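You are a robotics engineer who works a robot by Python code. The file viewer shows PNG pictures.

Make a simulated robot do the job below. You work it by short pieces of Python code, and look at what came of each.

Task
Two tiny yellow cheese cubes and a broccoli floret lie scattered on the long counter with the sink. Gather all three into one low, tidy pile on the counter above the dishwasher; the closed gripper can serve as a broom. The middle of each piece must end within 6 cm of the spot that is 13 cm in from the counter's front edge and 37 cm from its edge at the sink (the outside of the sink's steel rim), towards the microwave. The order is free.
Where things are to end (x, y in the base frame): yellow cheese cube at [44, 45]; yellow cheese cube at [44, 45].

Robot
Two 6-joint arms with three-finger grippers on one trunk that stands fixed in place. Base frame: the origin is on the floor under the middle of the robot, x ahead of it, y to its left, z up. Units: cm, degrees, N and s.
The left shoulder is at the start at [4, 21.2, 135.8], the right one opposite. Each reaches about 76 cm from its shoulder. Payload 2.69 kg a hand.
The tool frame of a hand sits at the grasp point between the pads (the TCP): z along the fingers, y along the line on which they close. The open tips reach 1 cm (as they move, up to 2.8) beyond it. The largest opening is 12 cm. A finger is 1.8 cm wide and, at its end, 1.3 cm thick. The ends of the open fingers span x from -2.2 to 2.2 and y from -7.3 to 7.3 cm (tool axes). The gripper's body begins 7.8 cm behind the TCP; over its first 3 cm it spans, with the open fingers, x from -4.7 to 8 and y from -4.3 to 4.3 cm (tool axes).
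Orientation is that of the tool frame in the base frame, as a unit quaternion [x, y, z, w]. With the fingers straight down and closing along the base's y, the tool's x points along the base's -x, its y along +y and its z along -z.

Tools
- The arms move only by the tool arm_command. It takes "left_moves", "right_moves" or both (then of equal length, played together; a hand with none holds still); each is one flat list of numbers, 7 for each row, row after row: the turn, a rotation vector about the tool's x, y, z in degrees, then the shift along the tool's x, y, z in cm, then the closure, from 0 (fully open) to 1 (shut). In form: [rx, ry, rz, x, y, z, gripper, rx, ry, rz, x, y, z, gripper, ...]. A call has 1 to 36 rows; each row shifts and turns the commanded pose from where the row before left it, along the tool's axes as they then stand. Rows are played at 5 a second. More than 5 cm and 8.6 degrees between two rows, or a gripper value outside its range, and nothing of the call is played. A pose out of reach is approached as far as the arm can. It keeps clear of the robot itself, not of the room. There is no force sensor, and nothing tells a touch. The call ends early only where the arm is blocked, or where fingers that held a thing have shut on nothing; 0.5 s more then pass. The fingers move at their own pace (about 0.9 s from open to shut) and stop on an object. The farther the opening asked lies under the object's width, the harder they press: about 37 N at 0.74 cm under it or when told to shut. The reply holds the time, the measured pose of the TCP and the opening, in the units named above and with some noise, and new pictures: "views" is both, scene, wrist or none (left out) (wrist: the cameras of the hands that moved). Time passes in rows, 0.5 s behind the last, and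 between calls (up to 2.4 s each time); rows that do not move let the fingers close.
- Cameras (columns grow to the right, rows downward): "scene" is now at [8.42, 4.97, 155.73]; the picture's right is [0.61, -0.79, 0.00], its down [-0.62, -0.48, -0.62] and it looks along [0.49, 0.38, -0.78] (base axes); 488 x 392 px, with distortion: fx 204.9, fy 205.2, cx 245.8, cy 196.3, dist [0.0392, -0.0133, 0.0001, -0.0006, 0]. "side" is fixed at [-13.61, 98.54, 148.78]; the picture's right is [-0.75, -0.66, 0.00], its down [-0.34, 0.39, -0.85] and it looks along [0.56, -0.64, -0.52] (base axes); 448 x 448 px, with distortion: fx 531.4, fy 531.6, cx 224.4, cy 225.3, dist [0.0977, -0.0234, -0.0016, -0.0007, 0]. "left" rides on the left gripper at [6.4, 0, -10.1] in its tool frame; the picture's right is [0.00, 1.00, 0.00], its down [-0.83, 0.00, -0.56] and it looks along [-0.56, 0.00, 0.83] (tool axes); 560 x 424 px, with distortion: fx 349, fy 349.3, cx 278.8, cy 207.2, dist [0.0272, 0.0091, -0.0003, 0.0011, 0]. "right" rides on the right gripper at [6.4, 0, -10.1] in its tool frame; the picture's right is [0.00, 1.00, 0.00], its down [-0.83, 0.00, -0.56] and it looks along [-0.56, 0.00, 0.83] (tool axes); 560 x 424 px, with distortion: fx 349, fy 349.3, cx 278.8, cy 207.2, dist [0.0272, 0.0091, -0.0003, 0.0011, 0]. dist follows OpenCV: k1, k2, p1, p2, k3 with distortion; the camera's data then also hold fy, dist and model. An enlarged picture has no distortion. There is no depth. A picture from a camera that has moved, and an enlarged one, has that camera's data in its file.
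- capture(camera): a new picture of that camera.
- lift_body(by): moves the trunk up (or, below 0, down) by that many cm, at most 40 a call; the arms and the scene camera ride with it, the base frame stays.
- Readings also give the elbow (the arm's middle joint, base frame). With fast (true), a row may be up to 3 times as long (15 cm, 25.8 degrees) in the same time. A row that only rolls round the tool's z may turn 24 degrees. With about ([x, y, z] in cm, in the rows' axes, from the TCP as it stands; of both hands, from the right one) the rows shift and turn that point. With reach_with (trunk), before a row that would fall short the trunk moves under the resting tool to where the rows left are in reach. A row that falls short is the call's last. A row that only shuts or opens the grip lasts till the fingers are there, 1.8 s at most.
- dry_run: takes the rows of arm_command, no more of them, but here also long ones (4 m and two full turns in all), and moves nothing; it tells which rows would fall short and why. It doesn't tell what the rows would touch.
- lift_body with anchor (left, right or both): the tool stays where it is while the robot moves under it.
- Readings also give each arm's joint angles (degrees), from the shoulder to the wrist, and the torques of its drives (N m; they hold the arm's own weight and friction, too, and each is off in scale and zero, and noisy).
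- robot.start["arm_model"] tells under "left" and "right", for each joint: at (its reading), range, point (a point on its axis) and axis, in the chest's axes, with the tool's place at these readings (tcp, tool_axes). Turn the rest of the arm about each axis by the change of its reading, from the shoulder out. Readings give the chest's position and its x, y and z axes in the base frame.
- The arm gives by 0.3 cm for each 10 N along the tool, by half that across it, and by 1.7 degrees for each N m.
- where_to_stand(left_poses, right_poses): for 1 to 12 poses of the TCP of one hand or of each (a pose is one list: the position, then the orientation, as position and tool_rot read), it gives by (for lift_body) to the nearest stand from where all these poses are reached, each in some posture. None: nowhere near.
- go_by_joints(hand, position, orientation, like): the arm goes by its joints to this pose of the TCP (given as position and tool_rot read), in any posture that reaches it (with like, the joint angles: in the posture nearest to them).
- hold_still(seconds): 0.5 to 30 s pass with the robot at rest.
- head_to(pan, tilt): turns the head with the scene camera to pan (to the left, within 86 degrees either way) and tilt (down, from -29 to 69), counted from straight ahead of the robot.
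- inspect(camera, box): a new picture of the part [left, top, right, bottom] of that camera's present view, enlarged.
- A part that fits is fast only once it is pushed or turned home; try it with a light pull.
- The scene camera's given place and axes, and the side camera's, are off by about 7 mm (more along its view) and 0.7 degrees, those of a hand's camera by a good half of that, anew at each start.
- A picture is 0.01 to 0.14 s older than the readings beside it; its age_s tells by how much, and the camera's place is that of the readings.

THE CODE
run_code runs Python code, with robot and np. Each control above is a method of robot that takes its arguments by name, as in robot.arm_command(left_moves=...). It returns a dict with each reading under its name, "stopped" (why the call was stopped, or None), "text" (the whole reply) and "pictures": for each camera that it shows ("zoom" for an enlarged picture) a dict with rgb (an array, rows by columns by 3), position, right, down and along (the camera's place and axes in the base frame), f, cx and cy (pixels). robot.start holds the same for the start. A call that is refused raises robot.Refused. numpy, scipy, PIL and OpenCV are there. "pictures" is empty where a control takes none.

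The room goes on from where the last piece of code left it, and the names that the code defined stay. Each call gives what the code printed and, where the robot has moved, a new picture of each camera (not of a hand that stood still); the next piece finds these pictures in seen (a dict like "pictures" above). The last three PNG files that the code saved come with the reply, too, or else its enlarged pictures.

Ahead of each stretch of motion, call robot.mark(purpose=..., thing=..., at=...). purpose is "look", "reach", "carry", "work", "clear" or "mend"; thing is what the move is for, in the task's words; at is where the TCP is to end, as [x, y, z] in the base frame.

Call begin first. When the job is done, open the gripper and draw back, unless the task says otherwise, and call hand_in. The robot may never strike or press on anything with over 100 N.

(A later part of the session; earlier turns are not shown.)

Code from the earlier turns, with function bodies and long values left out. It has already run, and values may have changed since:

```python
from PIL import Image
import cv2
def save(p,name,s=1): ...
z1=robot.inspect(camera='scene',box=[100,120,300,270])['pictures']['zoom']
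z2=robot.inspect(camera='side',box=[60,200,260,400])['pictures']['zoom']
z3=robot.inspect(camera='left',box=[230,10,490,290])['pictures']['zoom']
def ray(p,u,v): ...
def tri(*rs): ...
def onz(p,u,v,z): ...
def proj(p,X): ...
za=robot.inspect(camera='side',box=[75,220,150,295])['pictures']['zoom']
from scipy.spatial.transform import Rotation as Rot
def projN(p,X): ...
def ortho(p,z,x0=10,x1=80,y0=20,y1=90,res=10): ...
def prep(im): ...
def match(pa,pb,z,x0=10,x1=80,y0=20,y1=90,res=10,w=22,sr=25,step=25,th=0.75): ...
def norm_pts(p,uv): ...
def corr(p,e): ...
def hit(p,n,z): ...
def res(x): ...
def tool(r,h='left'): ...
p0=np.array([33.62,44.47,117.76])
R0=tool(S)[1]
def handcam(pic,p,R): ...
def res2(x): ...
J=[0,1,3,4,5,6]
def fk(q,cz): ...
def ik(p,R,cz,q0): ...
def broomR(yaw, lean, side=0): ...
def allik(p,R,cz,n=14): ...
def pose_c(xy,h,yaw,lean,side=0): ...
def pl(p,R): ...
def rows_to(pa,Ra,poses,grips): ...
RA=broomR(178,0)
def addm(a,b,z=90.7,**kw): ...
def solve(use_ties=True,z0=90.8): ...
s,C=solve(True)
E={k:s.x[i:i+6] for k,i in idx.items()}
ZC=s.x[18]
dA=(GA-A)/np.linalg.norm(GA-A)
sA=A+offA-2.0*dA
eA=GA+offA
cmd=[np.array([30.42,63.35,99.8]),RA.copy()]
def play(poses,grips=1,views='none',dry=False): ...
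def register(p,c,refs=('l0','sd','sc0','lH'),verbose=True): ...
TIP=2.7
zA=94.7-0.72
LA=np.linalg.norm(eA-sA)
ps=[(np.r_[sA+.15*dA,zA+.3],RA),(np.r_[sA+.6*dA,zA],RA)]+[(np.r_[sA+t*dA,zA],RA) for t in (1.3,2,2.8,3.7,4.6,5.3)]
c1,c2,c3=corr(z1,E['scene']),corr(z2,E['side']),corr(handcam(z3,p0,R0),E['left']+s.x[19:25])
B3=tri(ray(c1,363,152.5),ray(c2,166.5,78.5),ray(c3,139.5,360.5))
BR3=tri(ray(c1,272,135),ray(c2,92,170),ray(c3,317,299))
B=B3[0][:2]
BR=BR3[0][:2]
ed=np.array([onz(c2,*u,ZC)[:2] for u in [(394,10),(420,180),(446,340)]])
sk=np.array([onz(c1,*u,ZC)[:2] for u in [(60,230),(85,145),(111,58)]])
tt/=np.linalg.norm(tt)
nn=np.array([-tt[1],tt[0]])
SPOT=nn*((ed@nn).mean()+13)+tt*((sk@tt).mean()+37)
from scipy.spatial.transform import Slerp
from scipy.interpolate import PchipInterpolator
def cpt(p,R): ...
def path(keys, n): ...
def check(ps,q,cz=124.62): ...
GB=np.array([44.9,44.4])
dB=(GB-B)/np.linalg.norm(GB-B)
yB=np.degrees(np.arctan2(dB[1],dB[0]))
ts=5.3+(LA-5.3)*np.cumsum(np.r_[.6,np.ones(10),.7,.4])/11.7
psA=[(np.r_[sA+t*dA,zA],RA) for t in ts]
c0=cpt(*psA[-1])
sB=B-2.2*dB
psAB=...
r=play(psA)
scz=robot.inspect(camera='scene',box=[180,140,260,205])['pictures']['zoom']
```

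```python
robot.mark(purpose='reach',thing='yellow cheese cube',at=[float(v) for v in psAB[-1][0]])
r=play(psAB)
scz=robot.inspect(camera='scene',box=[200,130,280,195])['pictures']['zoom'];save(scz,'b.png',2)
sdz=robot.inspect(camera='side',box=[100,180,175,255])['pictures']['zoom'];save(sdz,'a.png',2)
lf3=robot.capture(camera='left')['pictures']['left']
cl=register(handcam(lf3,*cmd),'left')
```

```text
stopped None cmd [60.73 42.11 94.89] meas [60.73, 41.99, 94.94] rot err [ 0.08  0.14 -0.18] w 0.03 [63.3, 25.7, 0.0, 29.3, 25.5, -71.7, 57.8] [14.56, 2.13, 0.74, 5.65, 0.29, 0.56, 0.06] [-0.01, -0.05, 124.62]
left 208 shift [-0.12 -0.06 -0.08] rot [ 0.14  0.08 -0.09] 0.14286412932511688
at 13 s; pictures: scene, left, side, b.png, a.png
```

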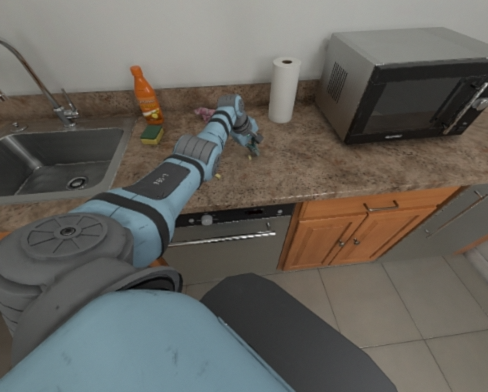

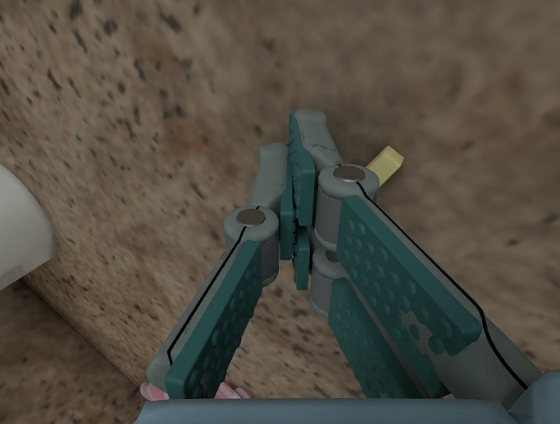

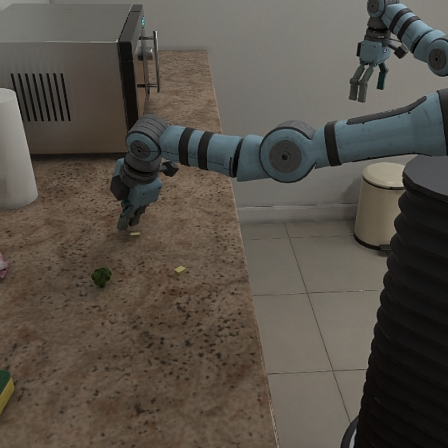

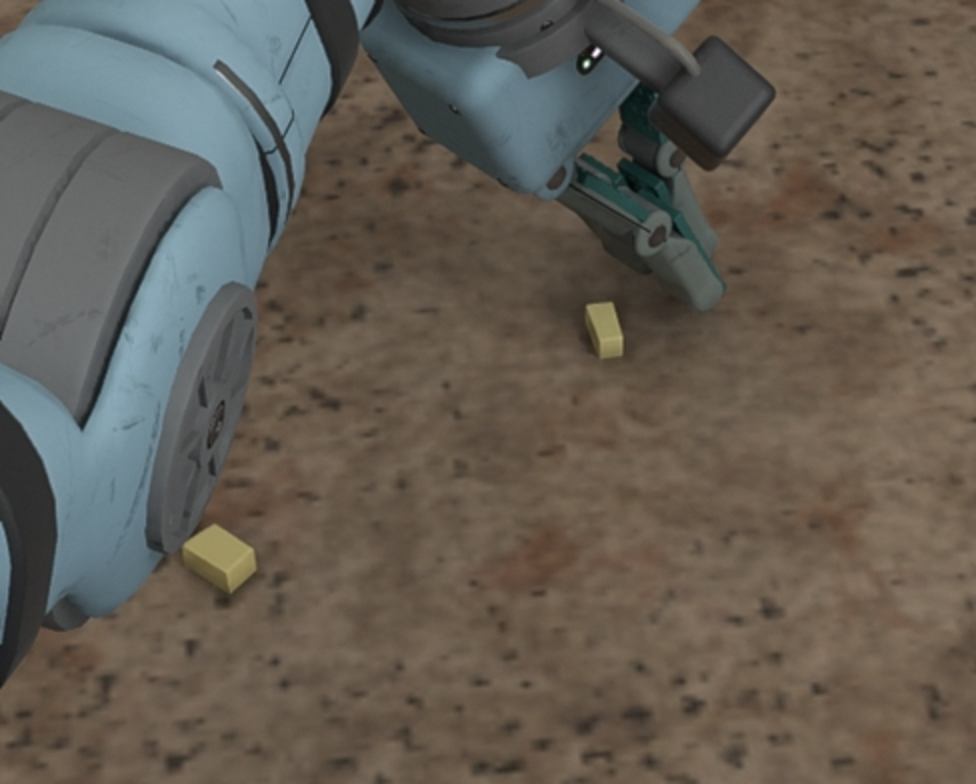

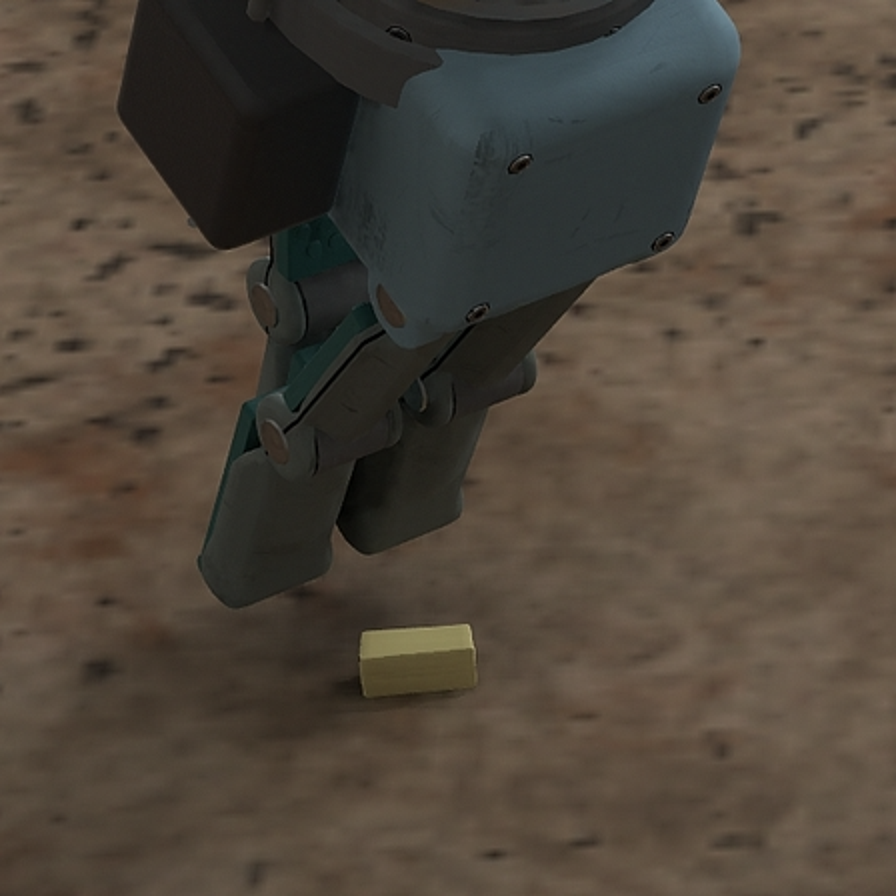

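```python
csc=register(scz,'scene');A2=onz(csc,219/2,557/2,ZC+.45);print('A now',A2)
sh=np.array([0,-.15])
def Bpose(t,h=.18):
    return pose_c(sB+sh+t*dB,h,yB,27-min(t,10)*1.1)
LB=np.linalg.norm(GB-sB)-.55
robot.mark(purpose='work',thing='yellow cheese cube',at=[float(v) for v in Bpose(LB)[0]])
ps=[Bpose(.05,.55),Bpose(.3)]+[Bpose(t) for t in (.9,1.6,2.3,3.1,4,4.9,5.5)]
check(ps+[Bpose(10),Bpose(LB)],np.array(r['left_joint angles']))
r=play(ps)
scz=robot.inspect(camera='scene',box=[200,130,280,195])['pictures']['zoom'];save(scz,'b.png',2)
sdz=robot.inspect(camera='side',box=[110,195,185,270])['pictures']['zoom'];save(sdz,'a.png',2)
```

```text
scene 629 shift [-0.01 -0.    0.01] rot [ 0.01 -0.02  0.  ] 0.13285427436318137
A now [43.32 45.13 91.34]
[[ 60.75  41.96   0.55  62.    26.    30.    25.   -71.    58.     0.  ]
 [ 60.5   41.99   0.18  62.    26.    31.    26.   -72.    58.     0.  ]
 [ 59.9   42.08   0.18  60.    26.    34.    26.   -74.    59.     0.  ]
 [ 59.21  42.18   0.18  58.    27.    38.    26.   -76.    60.     0.  ]
 [ 58.52  42.28   0.18  57.    27.    41.    26.   -79.    61.     0.  ]
 [ 57.73  42.39   0.18  55.    28.    44.    27.   -81.    62.     0.  ]
 [ 56.84  42.52   0.18  53.    28.    47.    27.   -83.    63.     0.  ]
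 [ 55.95  42.65   0.18  52.    29.    50.    28.   -86.    64.     0.  ]
 [ 55.35  42.74   0.18  51.    29.    52.    28.   -87.    65.     0.  ]
 [ 50.9   43.38   0.18  45.    33.    63.    31.   -96.    68.     0.  ]
 [ 45.44  44.17   0.18  31.    42.    81.    43.   -99.    77.     0.  ]]
stopped None cmd [55.6  42.7  94.06] meas [55.68, 42.77, 93.91] rot err [ 0.12 -0.03  0.1 ] w 0.03 [50.8, 29.3, 0.0, 52.0, 27.9, -86.7, 64.4] [14.04, 3.76, 0.67, 5.25, 0.16, 0.61, -0.01] [-0.02, -0.06, 124.62]
at 15 s; pictures: scene, left, side, b.png, a.png
```

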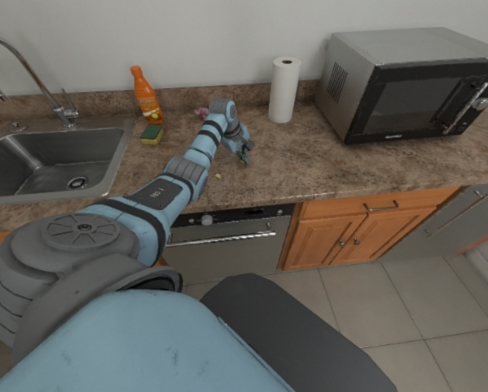

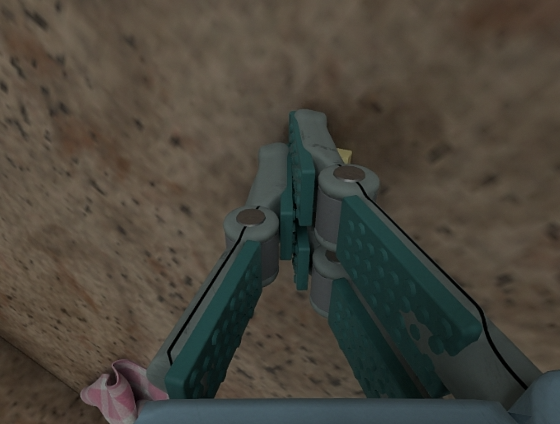

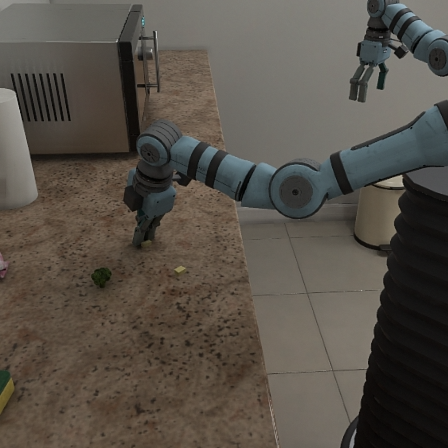

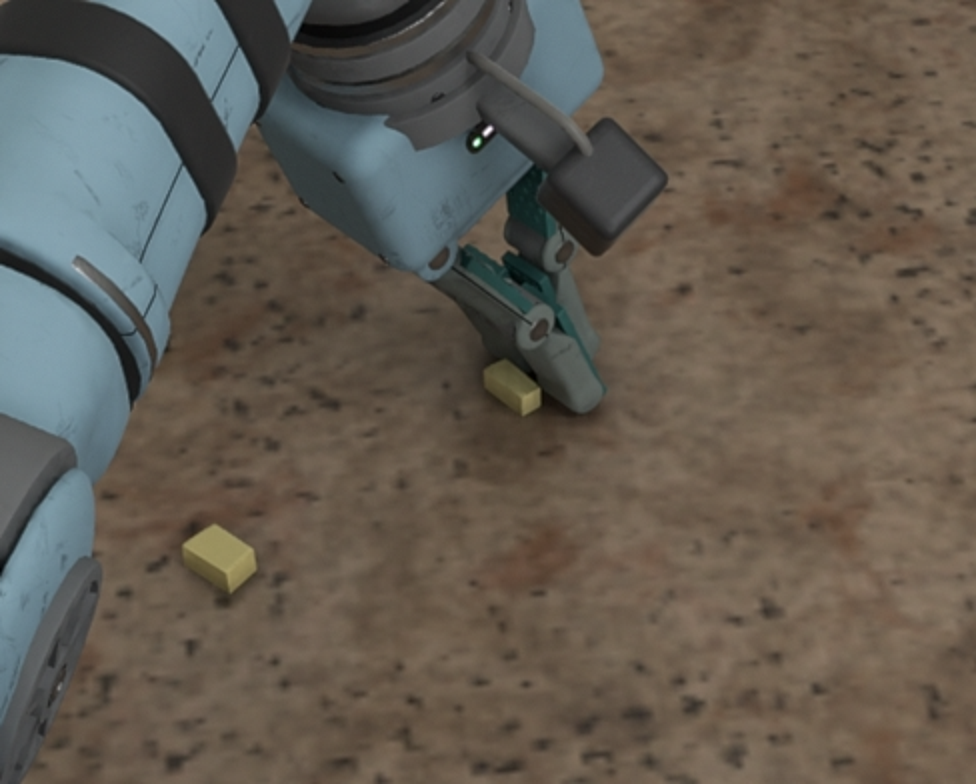

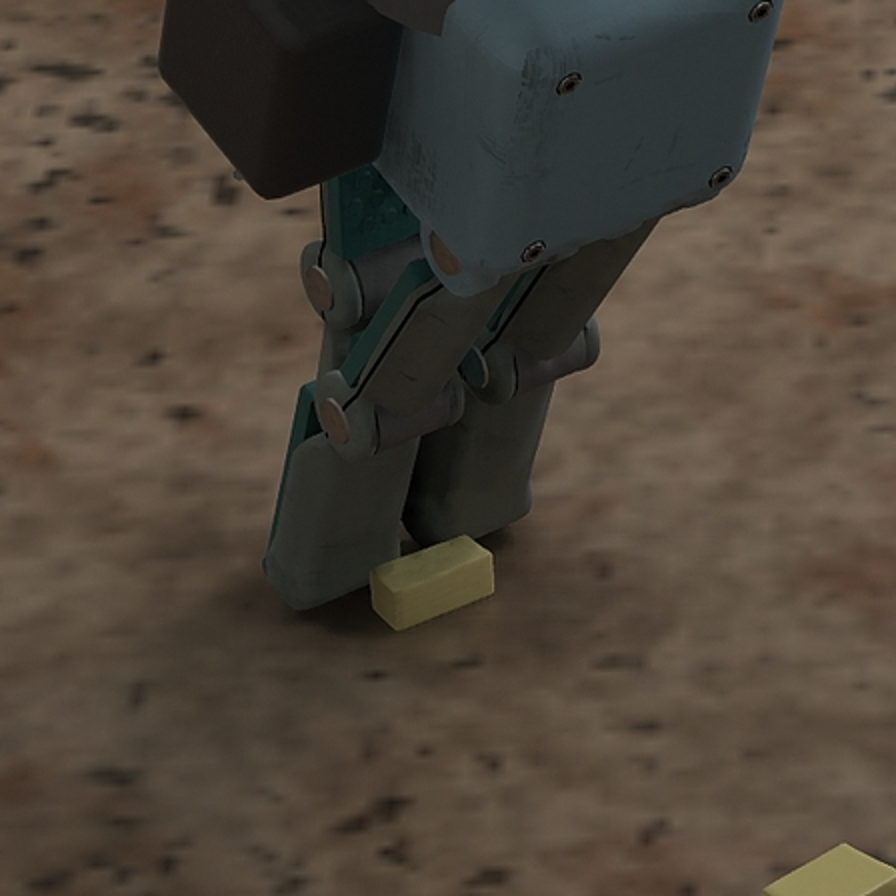

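```python
c0=cpt(*cmd);eB=np.array([45.2,44.6])
fr=np.cumsum(np.r_[.6,np.ones(7),.7,.35]);fr/=fr[-1]
ps=[pose_c(c0[:2]+(eB-c0[:2])*t,.18+.08*min(1,3*t),yB-1.5*t,20.95-7*min(1,1.3*t)) for t in fr]
robot.mark(purpose='work',thing='yellow cheese cube',at=[float(v) for v in ps[-1][0]])
d=play(ps,dry=True);print(d)
if 'every row' in d:
    r=play(ps)
sdz=robot.inspect(camera='side',box=[135,220,210,295])['pictures']['zoom'];save(sdz,'a.png',2)
lz=robot.inspect(camera='left',box=[140,240,360,410])['pictures']['zoom'];save(lz,'b.png',1)
```

```text
every row is in reach
stopped None cmd [45.8  44.5  94.09] meas [45.89, 44.63, 94.1] rot err [ 0.07 -0.04  0.08] w 0.03 [33.0, 41.4, 0.0, 78.8, 41.8, -101.0, 73.5] [10.82, 6.19, 0.77, 4.09, 0.03, 0.35, -0.01] [-0.02, -0.07, 124.62]
at 17 s; pictures: scene, left, side, a.png, b.png
```

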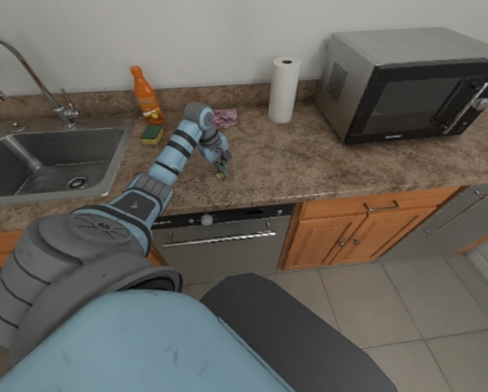

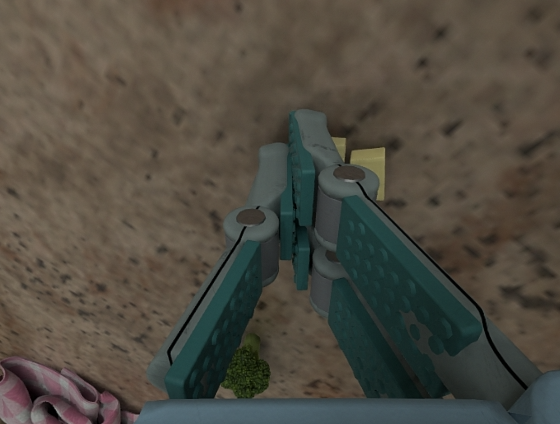

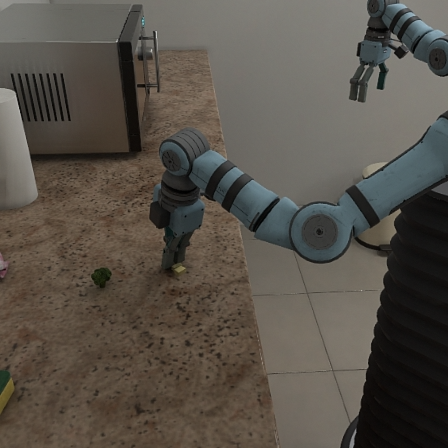

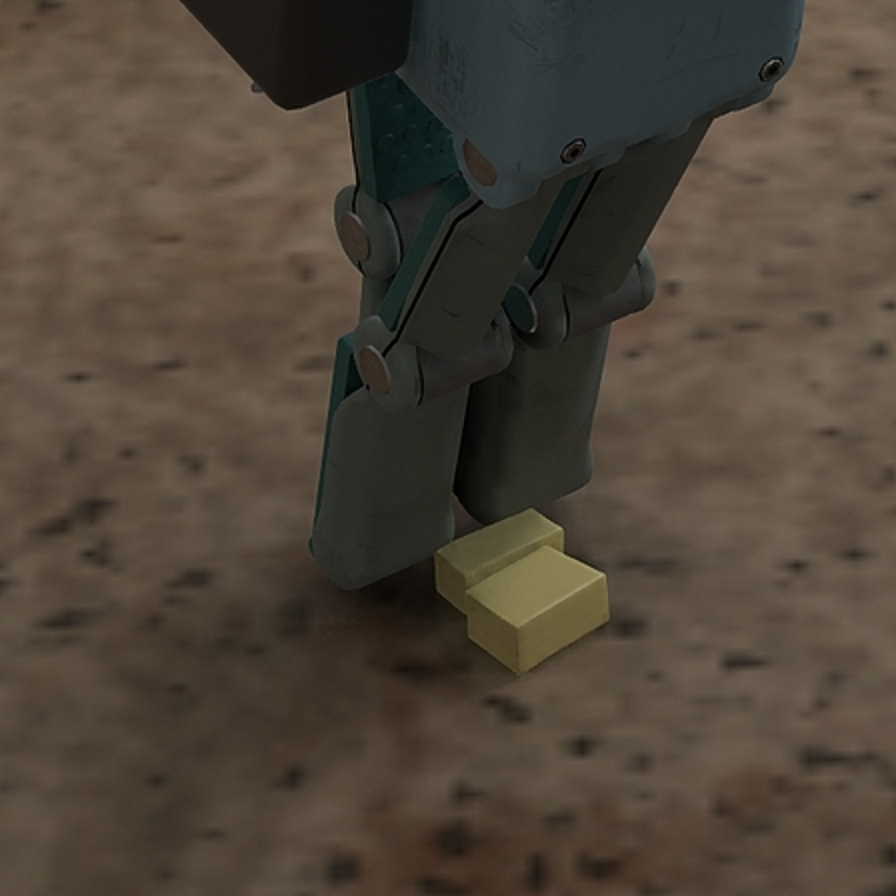

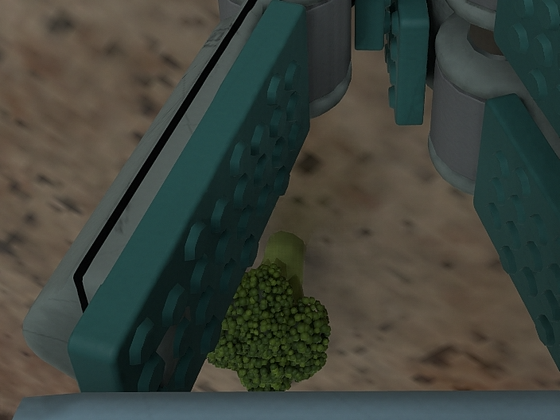

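```python
ca_=corr(za,E['side'])
o_,d_=ray(ca_,165,282);dist=np.linalg.norm(BR3[0]-o_);print('cm/px',dist/ca_['f'],'crown w',124*dist/ca_['f'],'stem',onz(ca_,162,395,ZC),'centre px',projN(ca_,BR3[0]))
GR=np.array([44.6,47.0]);dR=(GR-BR)/np.linalg.norm(GR-BR);yR=np.degrees(np.arctan2(dR[1],dR[0]))%360;print(yR)
lR=np.array([-dR[1],dR[0]])
def pose_s(xy,h,yaw,lean,side=0):
    # xy: where the face's middle line stands, taken 2 cm above the counter sideways; h: gap under the lowest corner
    R=broomR(yaw,lean,side)
    cs=np.array([(2.2,1.3,TIP),(-2.2,1.3,TIP),(2.2,0,TIP),(-2.2,0,TIP),(.9,-1.3,TIP),(-.9,-1.3,TIP)])@R.T
    c=R@np.array([0,1.3,TIP]);l=np.array([-np.sin(np.radians(yaw)),np.cos(np.radians(yaw))])
    hc=c[2]-cs[:,2].min()+.3
    lat=(R[:2,2]@l)/(-R[2,2])*(2.4-hc)
    return np.r_[np.array(xy)+lat*l-c[:2],ZC+h-cs[:,2].min()],R
for side in (0,8,14,20,26):
    for lean in np.arange(14,36,.5):
        D=(2.3+2.0*np.sin(np.radians(lean)))/np.cos(np.radians(lean))
        p,R=pose_s(BR-D*dR,.3,yR,lean,side)
        w=np.linalg.norm(p-22.04*R[:,2]-[4,21.2,124.6])
        if w<53.1:
            print(side,lean,round(D,2),ik(p,R,124.62,[60,36,0,35,0,-70,124]));break
```

```text
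cm/px 0.029633741535066135 crown w 3.6745839503482007 stem [50.87 56.69 90.89] centre px [158.38 331.88]
237.66503499250734
0 29.5 3.77 (array([ 60.66,  34.34,   0.  ,  26.96,   1.67, -66.03, 120.3 ]), np.float64(3.0271630727984575e-13))
8 25.5 3.5 (array([ 60.24,  38.3 ,   0.  ,  27.05,  14.98, -66.27, 112.87]), np.float64(1.6485433179028306e-13))
14 24.0 3.41 (array([ 58.4 ,  41.14,   0.  ,  28.18,  24.93, -65.93, 108.29]), np.float64(2.2462189967469405e-12))
20 23.0 3.35 (array([ 57.09,  43.72,   0.  ,  27.4 ,  34.7 , -64.64, 103.06]), np.float64(6.954952817967369e-14))
26 23.0 3.35 (array([ 55.  ,  46.06,   0.  ,  26.8 ,  44.86, -62.87,  97.45]), np.float64(4.039827984383291e-14))
at 17 s; pictures: none, as the robot has not moved
```

```python
def path_s(keys,n):
    keys=np.array(keys,float);f=PchipInterpolator(keys[:,0],keys[:,1:])
    return [pose_s(k[:2],*k[2:]) for k in f(np.linspace(keys[0,0],keys[-1,0],n+1)[1:])]
c0=cpt(*cmd);y0_=yB-1.5
ps=path_s([(0,*c0[:2],.26,y0_,13.95,0),(1,c0[0]+.6,c0[1],.7,y0_+.5,14,0),(2,c0[0]+1.2,c0[1]+.6,2.2,y0_+6,14.5,.5),(4,47.5,48,4.6,y0_+21,16,3),(6,48.8,52,5.4,y0_+36,18.5,6),(8,50.5,56,5.4,y0_+51,21.5,9.5),(10,*(BR-2.5*dR),4.3,yR-3,24,11.7),(12,*(BR-3.5*dR),1.7,yR,25.3,12),(14,*(BR-3.8*dR),.35,yR,25.5,12)],14)
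check(ps,np.array(r['left_joint angles']))
def clearance(p,R,X):
    x=R.T@(X-p);out=[]
    for lo,hi in [((-2.2,0,-3),(2.2,1.4,TIP)),((-.9,-1.4,-3),(.9,0,TIP))]:
        out.append(np.linalg.norm(x-np.clip(x,lo,hi)))
    return min(out)
print([round(clearance(p,R,BR3[0])-1.8,2) for p,R in ps])
rw=np.array(rows_to(*cmd,ps,[1]*len(ps))).reshape(-1,7);print(np.linalg.norm(rw[:,:3],axis=1))
d=play(ps,dry=True);print(d)
if 'every row' in d and min(clearance(p,R,BR3[0])-1.8 for p,R in ps)>.4 and np.linalg.norm(rw[:,:3],axis=1).max()<8.5:
    robot.mark(purpose='reach',thing='broccoli floret',at=[float(v) for v in ps[-1][0]])
    r=play(ps)
    sdz=robot.inspect(camera='side',box=[55,225,130,300])['pictures']['zoom'];save(sdz,'a.png',2)
```

```text
[[  45.8    44.6     0.7    35.     40.     77.     40.   -102.     73.      0.  ]
 [  46.4    45.18    2.22   37.     41.     76.     39.   -103.     78.      0.  ]
 [  46.95   46.33    3.65   40.     41.     74.     39.   -103.     83.      0.  ]
 [  47.52   47.89    4.71   43.     43.     71.     38.   -102.     88.      0.  ]
 [  48.17   49.76    5.31   45.     44.     67.     37.    -99.     92.      0.  ]
 [  48.89   51.81    5.62   47.     44.     62.     36.    -96.     95.      0.  ]
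 [  49.78   53.87    5.68   49.     45.     57.     34.    -91.     99.      0.  ]
 [  50.71   55.76    5.74   52.     45.     51.     32.    -87.    102.      0.  ]
 [  51.64   57.38    5.43   54.     44.     46.     28.    -82.    107.      0.  ]
 [  52.34   58.51    4.71   56.     43.     42.     25.    -78.    111.      0.  ]
 [  52.69   59.05    3.44   56.     42.     38.     23.    -74.    112.      0.  ]
 [  52.9    59.36    2.11   57.     41.     34.     22.    -70.    112.      0.  ]
 [  53.01   59.54    1.31   58.     40.     31.     22.    -67.    111.      0.  ]
 [  53.06   59.62    0.76   59.     40.     28.     21.    -65.    110.      0.  ]]
[np.float64(8.82), np.float64(7.96), np.float64(6.78), np.float64(5.43), np.float64(3.97), np.float64(2.64), np.float64(1.85), np.float64(1.47), np.float64(1.38), np.float64(1.52), np.float64(1.41), np.float64(1.17), np.float64(1.01), np.float64(0.85)]
[0.5  5.42 7.02 7.6  7.31 7.3  7.37 7.14 7.57 5.39 2.19 0.98 0.14 0.06]
every row is in reach
stopped None cmd [52.6  59.95 94.6 ] meas [52.72, 59.98, 94.51] rot err [-0.16  0.06  0.06] w 0.03 [59.5, 40.1, 0.0, 26.9, 21.3, -64.8, 109.3] [12.4, 4.56, 0.76, 5.54, 0.03, 0.83, 0.03] [-0.02, -0.05, 124.62]
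at 21 s; pictures: scene, left, side, a.png
```

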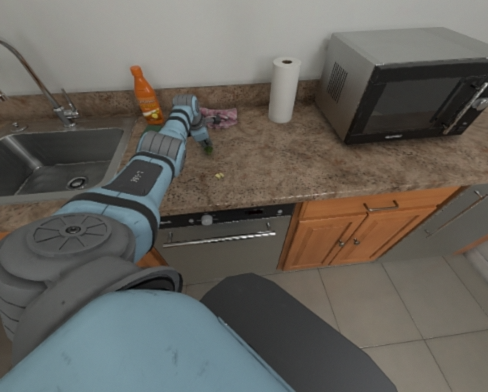

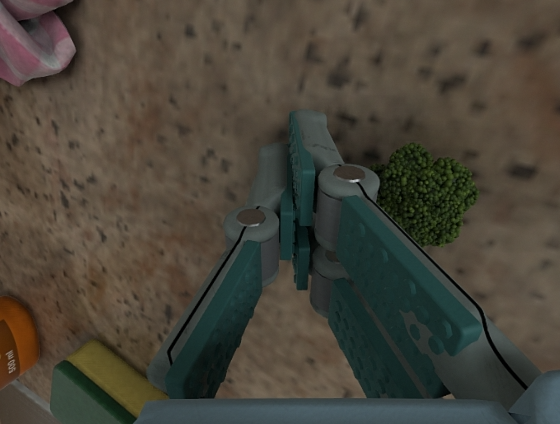

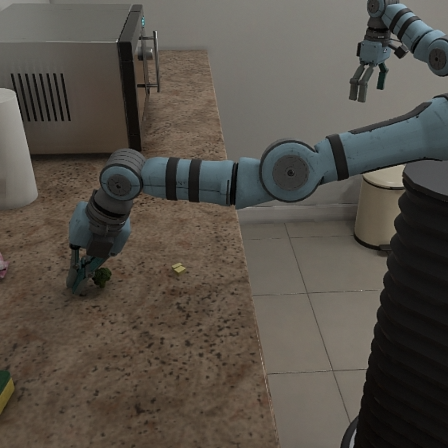

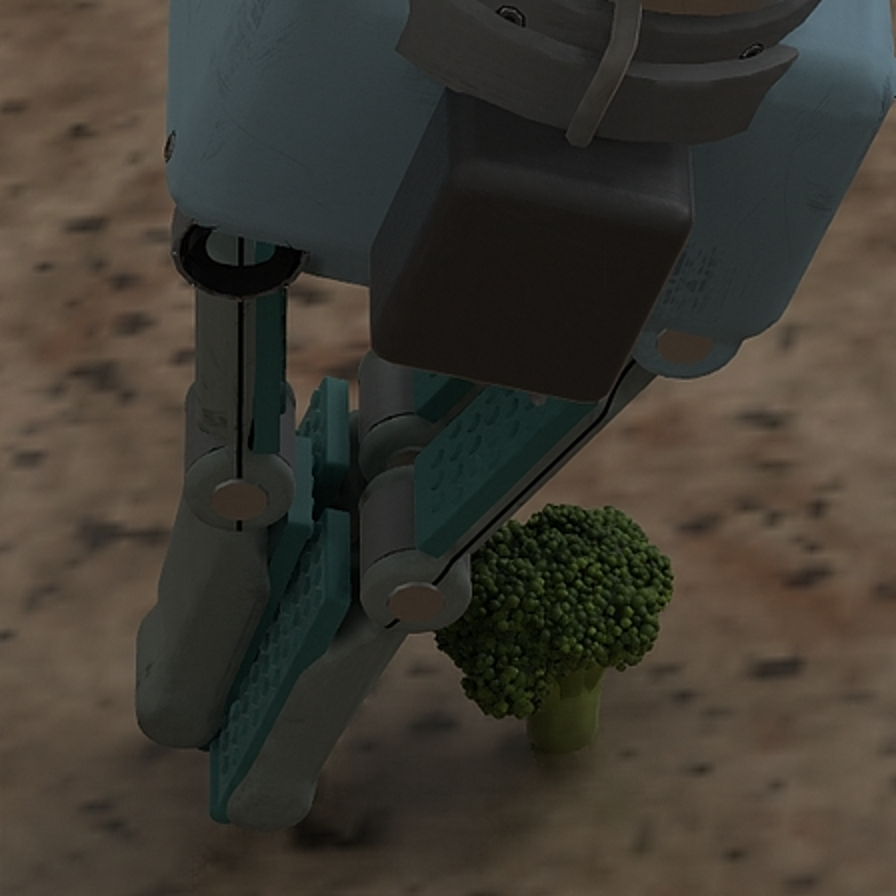

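```python
def Rpose(t,off=0):
    return pose_s(BR+(t-3.8)*dR+off*lR,.35,yR,max(25.5-2.1*t,9),max(12-max(0,t-3)*1.2,4))
LR=np.linalg.norm(GR-BR)+3.8-2.1
ps=[Rpose(t) for t in (.5,1,1.4,1.8,2.2,2.6,3.0)]
check(ps+[Rpose(t) for t in (5,7,9,11,LR)],np.array(r['left_joint angles']))
robot.mark(purpose='work',thing='broccoli floret',at=[float(v) for v in Rpose(LR)[0]])
r=play(ps)
sdz=robot.inspect(camera='side',box=[70,230,145,305])['pictures']['zoom'];save(sdz,'a.png',2)
scz=robot.inspect(camera='scene',box=[175,125,255,190])['pictures']['zoom'];save(scz,'b.png',2)
```

```text
[[  52.79   59.2     0.77   58.     40.     30.     22.    -67.    111.      0.  ]
 [  52.51   58.78    0.77   57.     40.     32.     23.    -69.    111.      0.  ]
 [  52.3    58.44    0.77   57.     41.     33.     23.    -70.    112.      0.  ]
 [  52.08   58.1     0.77   56.     41.     34.     24.    -72.    112.      0.  ]
 [  51.87   57.77    0.78   56.     41.     35.     24.    -73.    112.      0.  ]
 [  51.65   57.43    0.78   55.     41.     35.     25.    -74.    113.      0.  ]
 [  51.43   57.09    0.78   55.     41.     36.     25.    -75.    113.      0.  ]
 [  50.3    55.44    0.7    56.     40.     37.     24.    -81.    115.      0.  ]
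 [  49.18   53.79    0.62   57.     39.     37.     22.    -87.    117.      0.  ]
 [  48.04   52.14    0.53   53.     38.     44.     22.    -93.    120.      0.  ]
 [  46.95   50.46    0.5    47.     38.     56.     24.    -98.    125.      0.  ]
 [  45.84   48.7     0.5    42.     39.     66.     27.   -102.    130.      0.  ]]
stopped None cmd [51.15 57.7  94.6 ] meas [51.14, 57.88, 94.5] rot err [-0.04  0.11 -0.  ] w 0.03 [55.3, 41.0, 0.0, 35.8, 25.2, -75.2, 113.0] [12.65, 5.92, 0.74, 5.08, 0.17, 0.63, 0.0] [-0.03, -0.04, 124.62]
at 22 s; pictures: scene, left, side, a.png, b.png
```

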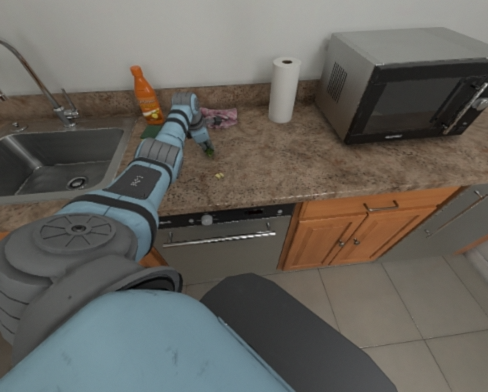

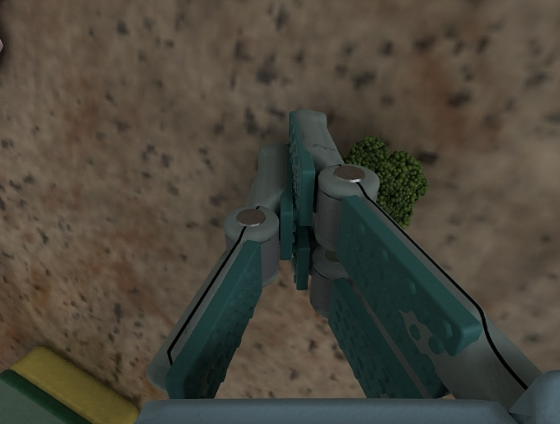

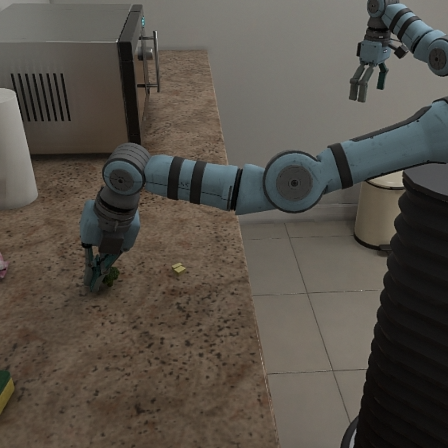

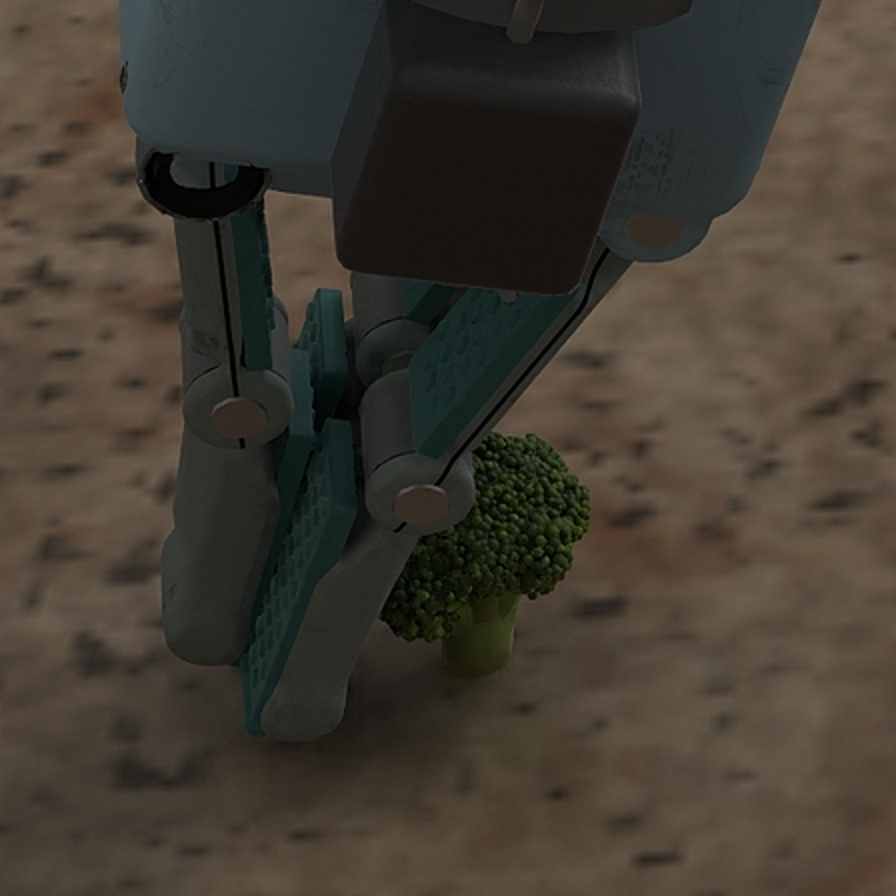

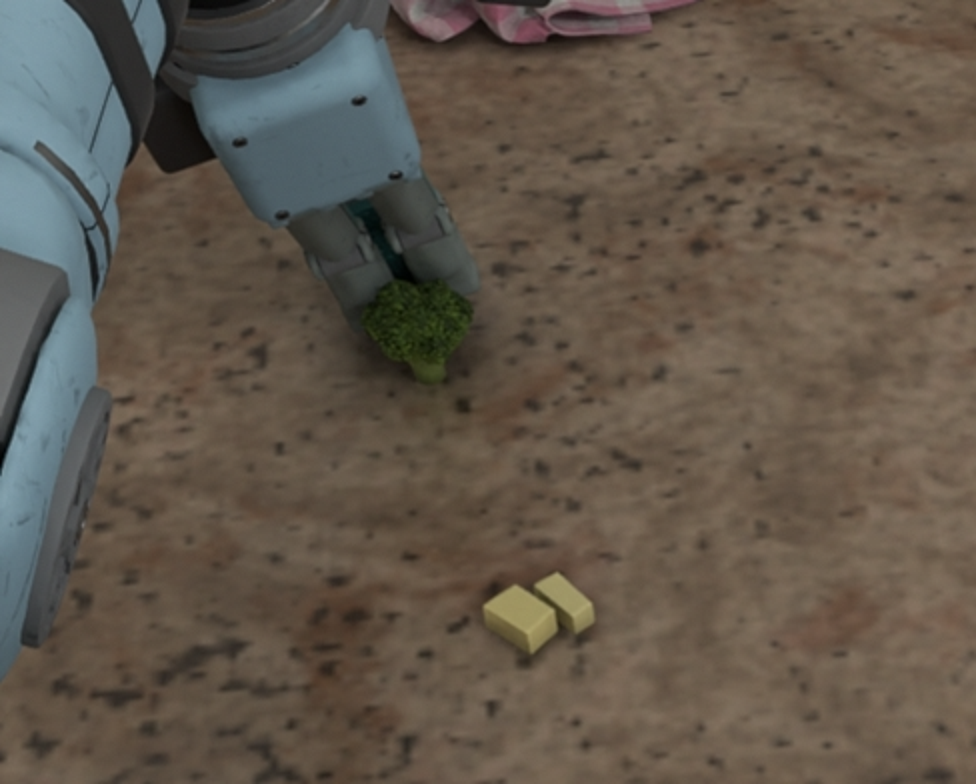

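```python
csc=register(scz,'scene');csd=corr(sdz,E['side'])
st=onz(csd,477/2,657/2,ZC);print(st,onz(csc,429/2,373/2,ZC))
mv=np.array([44.7,47.1])-st[:2];print(mv,np.linalg.norm(mv))
fr=np.cumsum(np.r_[.5,.8,np.ones(9),.7,.45,.2]);fr/=fr[-1]
ps=[(cmd[0]+np.r_[mv*t,0],cmd[1]) for t in fr]
d=play(ps,dry=True);print(d)
if 'every row' in d:
    robot.mark(purpose='work',thing='broccoli floret',at=[float(v) for v in ps[-1][0]])
    r=play(ps)
sdz=robot.inspect(camera='side',box=[125,225,200,300])['pictures']['zoom'];save(sdz,'a.png',2)
scz=robot.inspect(camera='scene',box=[175,135,255,200])['pictures']['zoom'];save(scz,'b.png',2)
```

```text
scene 859 shift [-0.02  0.01  0.05] rot [-0.   -0.01 -0.01] 0.1281055995405525
[50.1  55.59 90.89] [50.09 55.61 90.89]
[-5.4  -8.49] 10.062292574642964
every row is in reach
stopped None cmd [45.75 49.21 94.6 ] meas [45.82, 49.26, 94.56] rot err [-0.04  0.11 -0.  ] w 0.03 [26.2, 45.9, 0.0, 84.9, 36.5, -91.2, 140.0] [10.27, 8.17, 0.66, 3.81, -0.08, 0.66, 0.0] [-0.03, -0.05, 124.62]
at 25 s; pictures: scene, left, side, a.png, b.png
```

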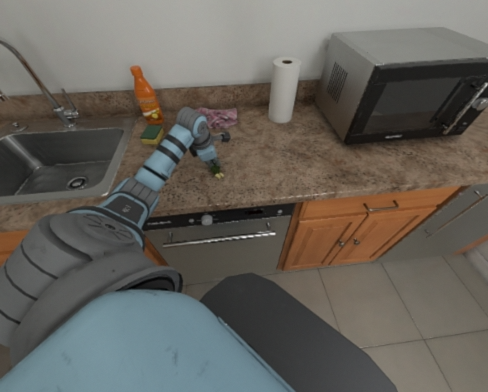

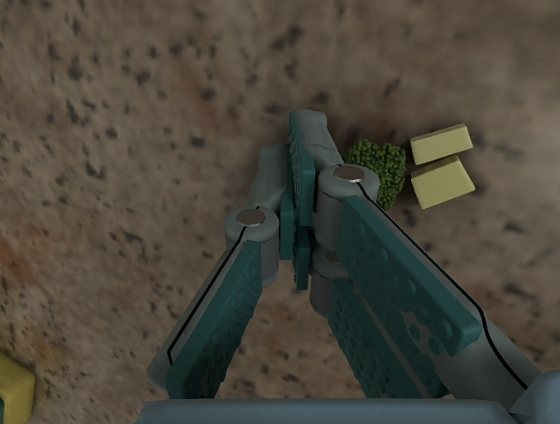

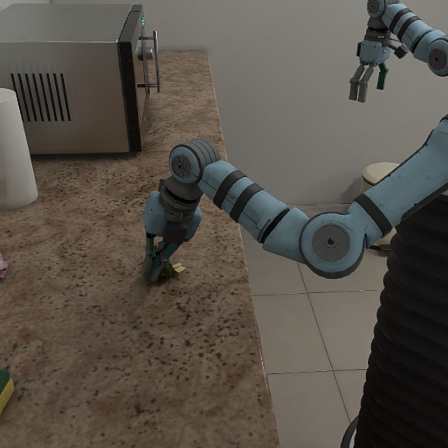

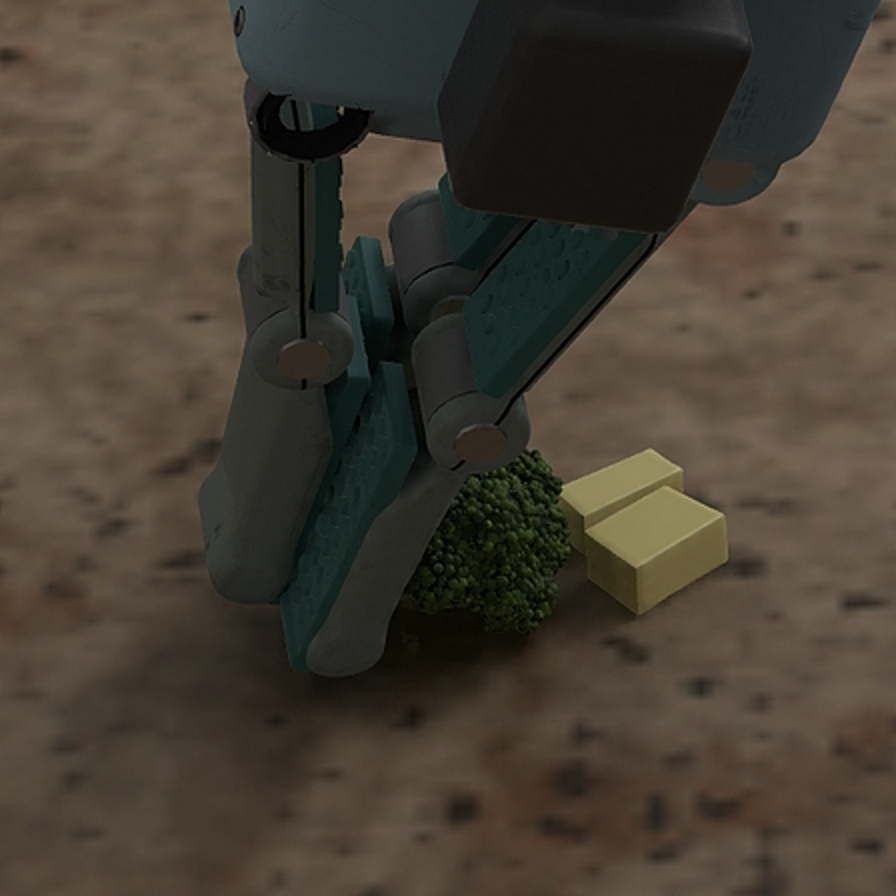

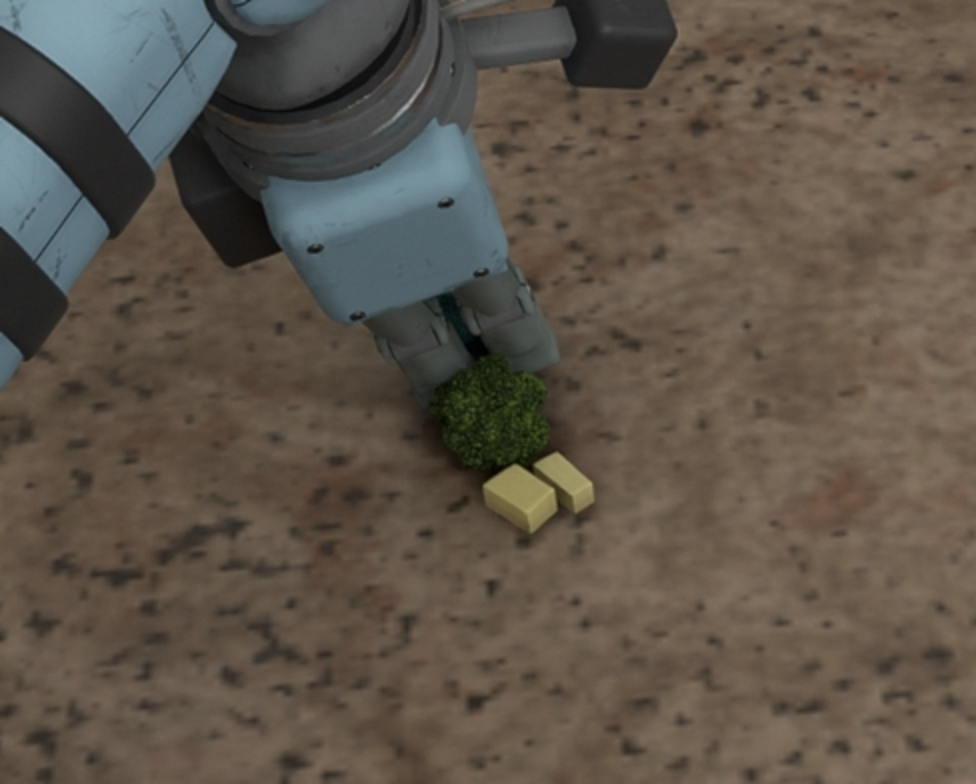

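```python
pe=cmd[0].copy()
END=np.r_[pe[:2]-3.5*dR,108.0]
robot.mark(purpose='clear',thing='broccoli floret',at=[float(v) for v in END])
ps=[(pe+np.r_[-t*dR,h],cmd[1]) for t,h in ((.4,.1),(1,.3),(1.7,.7),(2.3,1.3))]
r=play(ps)
sdz=robot.inspect(camera='side',box=[125,225,200,300])['pictures']['zoom'];save(sdz,'a.png',2)
```

```text
stopped None cmd [46.98 51.15 95.9 ] meas [46.99, 51.13, 95.83] rot err [-0.06  0.13  0.11] w 0.03 [31.8, 45.8, 0.0, 78.3, 35.8, -91.5, 135.3] [9.88, 8.07, 0.74, 4.51, -0.13, 0.72, 0.06] [-0.02, -0.06, 124.62]
at 27 s; pictures: scene, left, side, a.png
```

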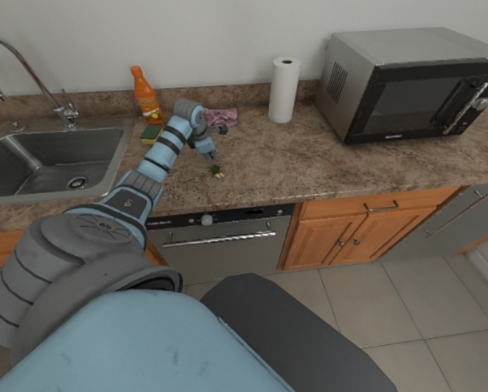

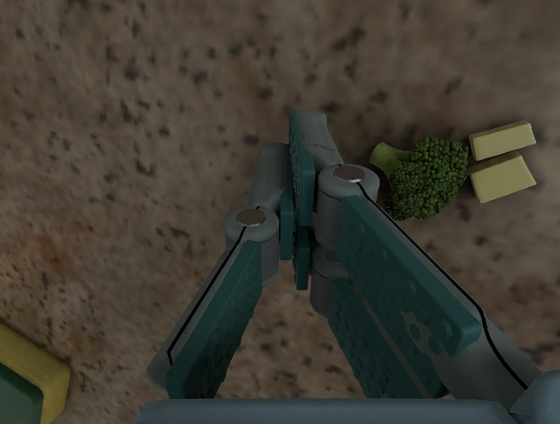

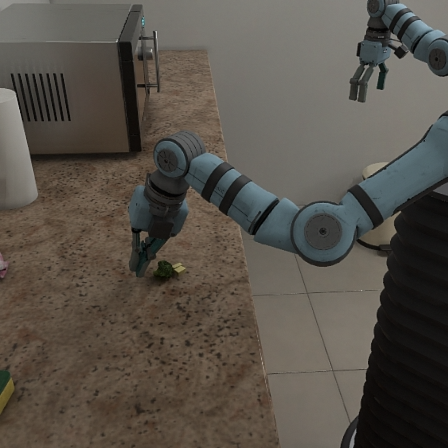

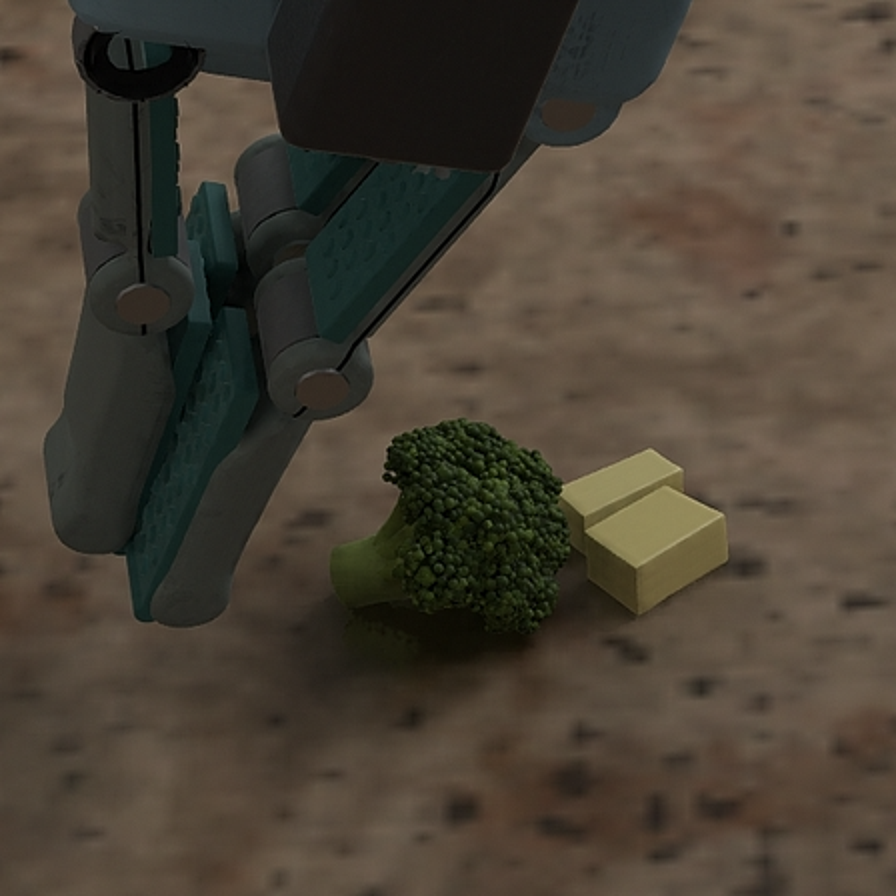

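```python
pe=cmd[0].copy();END=np.r_[pe[:2]-1.2*dR,110.0]
Re=broomR(yR,26,12);sl=Slerp([0,1],Rot.from_matrix([cmd[1],Re]))
fr=[.1,.27,.46,.64,.8,.93,1]
ps=[(pe+(END-pe)*t,sl(t).as_matrix()) for t in fr];gs=[1,1,1,.7,.35,0,0]
check(ps,np.array(r['left_joint angles']))
d=play(ps,gs,dry=True);print(d)
if 'every row' in d:
    robot.mark(purpose='clear',thing='broccoli floret',at=[float(v) for v in END])
    r=play(ps,gs)
sdz=robot.inspect(camera='side',box=[125,225,200,300])['pictures']['zoom'];save(sdz,'a.png',2)
lf4=robot.capture(camera='left')['pictures']['left'];cl=register(handcam(lf4,*cmd),'left')
csd=corr(sdz,E['side'])
for nm,u,h in [('cube 1',(657,551),.45),('cube 2',(622,505),.38),('broccoli',(465,535),1.4)]:
    X=onz(csd,u[0]/2,u[1]/2,ZC+h);print(nm,X,'from measured spot',np.linalg.norm(X[:2]-SPOT).round(1),'from (44,45)',np.linalg.norm(X[:2]-[44,45]).round(1))
o=ortho(cl,ZC+.6,32,56,33,57,25);cv2.circle(o,(300,300),150,(255,0,0),1);Image.fromarray(o).save('b.png')
```

```text
[[  47.35   50.68    3.49   33.     46.     80.     36.    -93.    136.      0.  ]
 [  47.49   50.9     5.88   35.     47.     82.     35.    -96.    136.      0.  ]
 [  47.64   51.15    8.55   38.     48.     83.     35.   -100.    136.      0.  ]
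 [  47.79   51.38   11.09   41.     48.     84.     34.   -103.    135.      0.  ]
 [  47.93   51.59   13.34   45.     48.     84.     33.   -106.    134.      0.  ]
 [  48.03   51.76   15.17   47.     48.     85.     32.   -108.    133.      0.  ]
 [  48.09   51.85   16.16   49.     48.     84.     31.   -109.    132.      0.  ]]
every row is in reach
stopped None cmd [ 47.62  52.16 110.  ] meas [47.83, 52.13, 109.93] rot err [-0.26  0.21  0.11] w 11.96 [49.5, 47.7, 0.0, 84.2, 30.9, -108.9, 131.9] [11.13, 5.46, 0.78, 3.47, -0.19, 0.71, 0.01] [-0.04, -0.07, 124.62]
left 1196 shift [-0.17 -0.1   0.01] rot [0.31 0.13 0.21] 0.23367469008442676
cube 1 [43.29 45.18 91.34] from measured spot 1.0 from (44,45) 0.7
cube 2 [44.6  44.63 91.27] from measured spot 1.3 from (44,45) 0.7
broccoli [44.79 47.65 92.29] from measured spot 2.0 from (44,45) 2.8
at 29 s; pictures: scene, left, side, a.png, b.png
```

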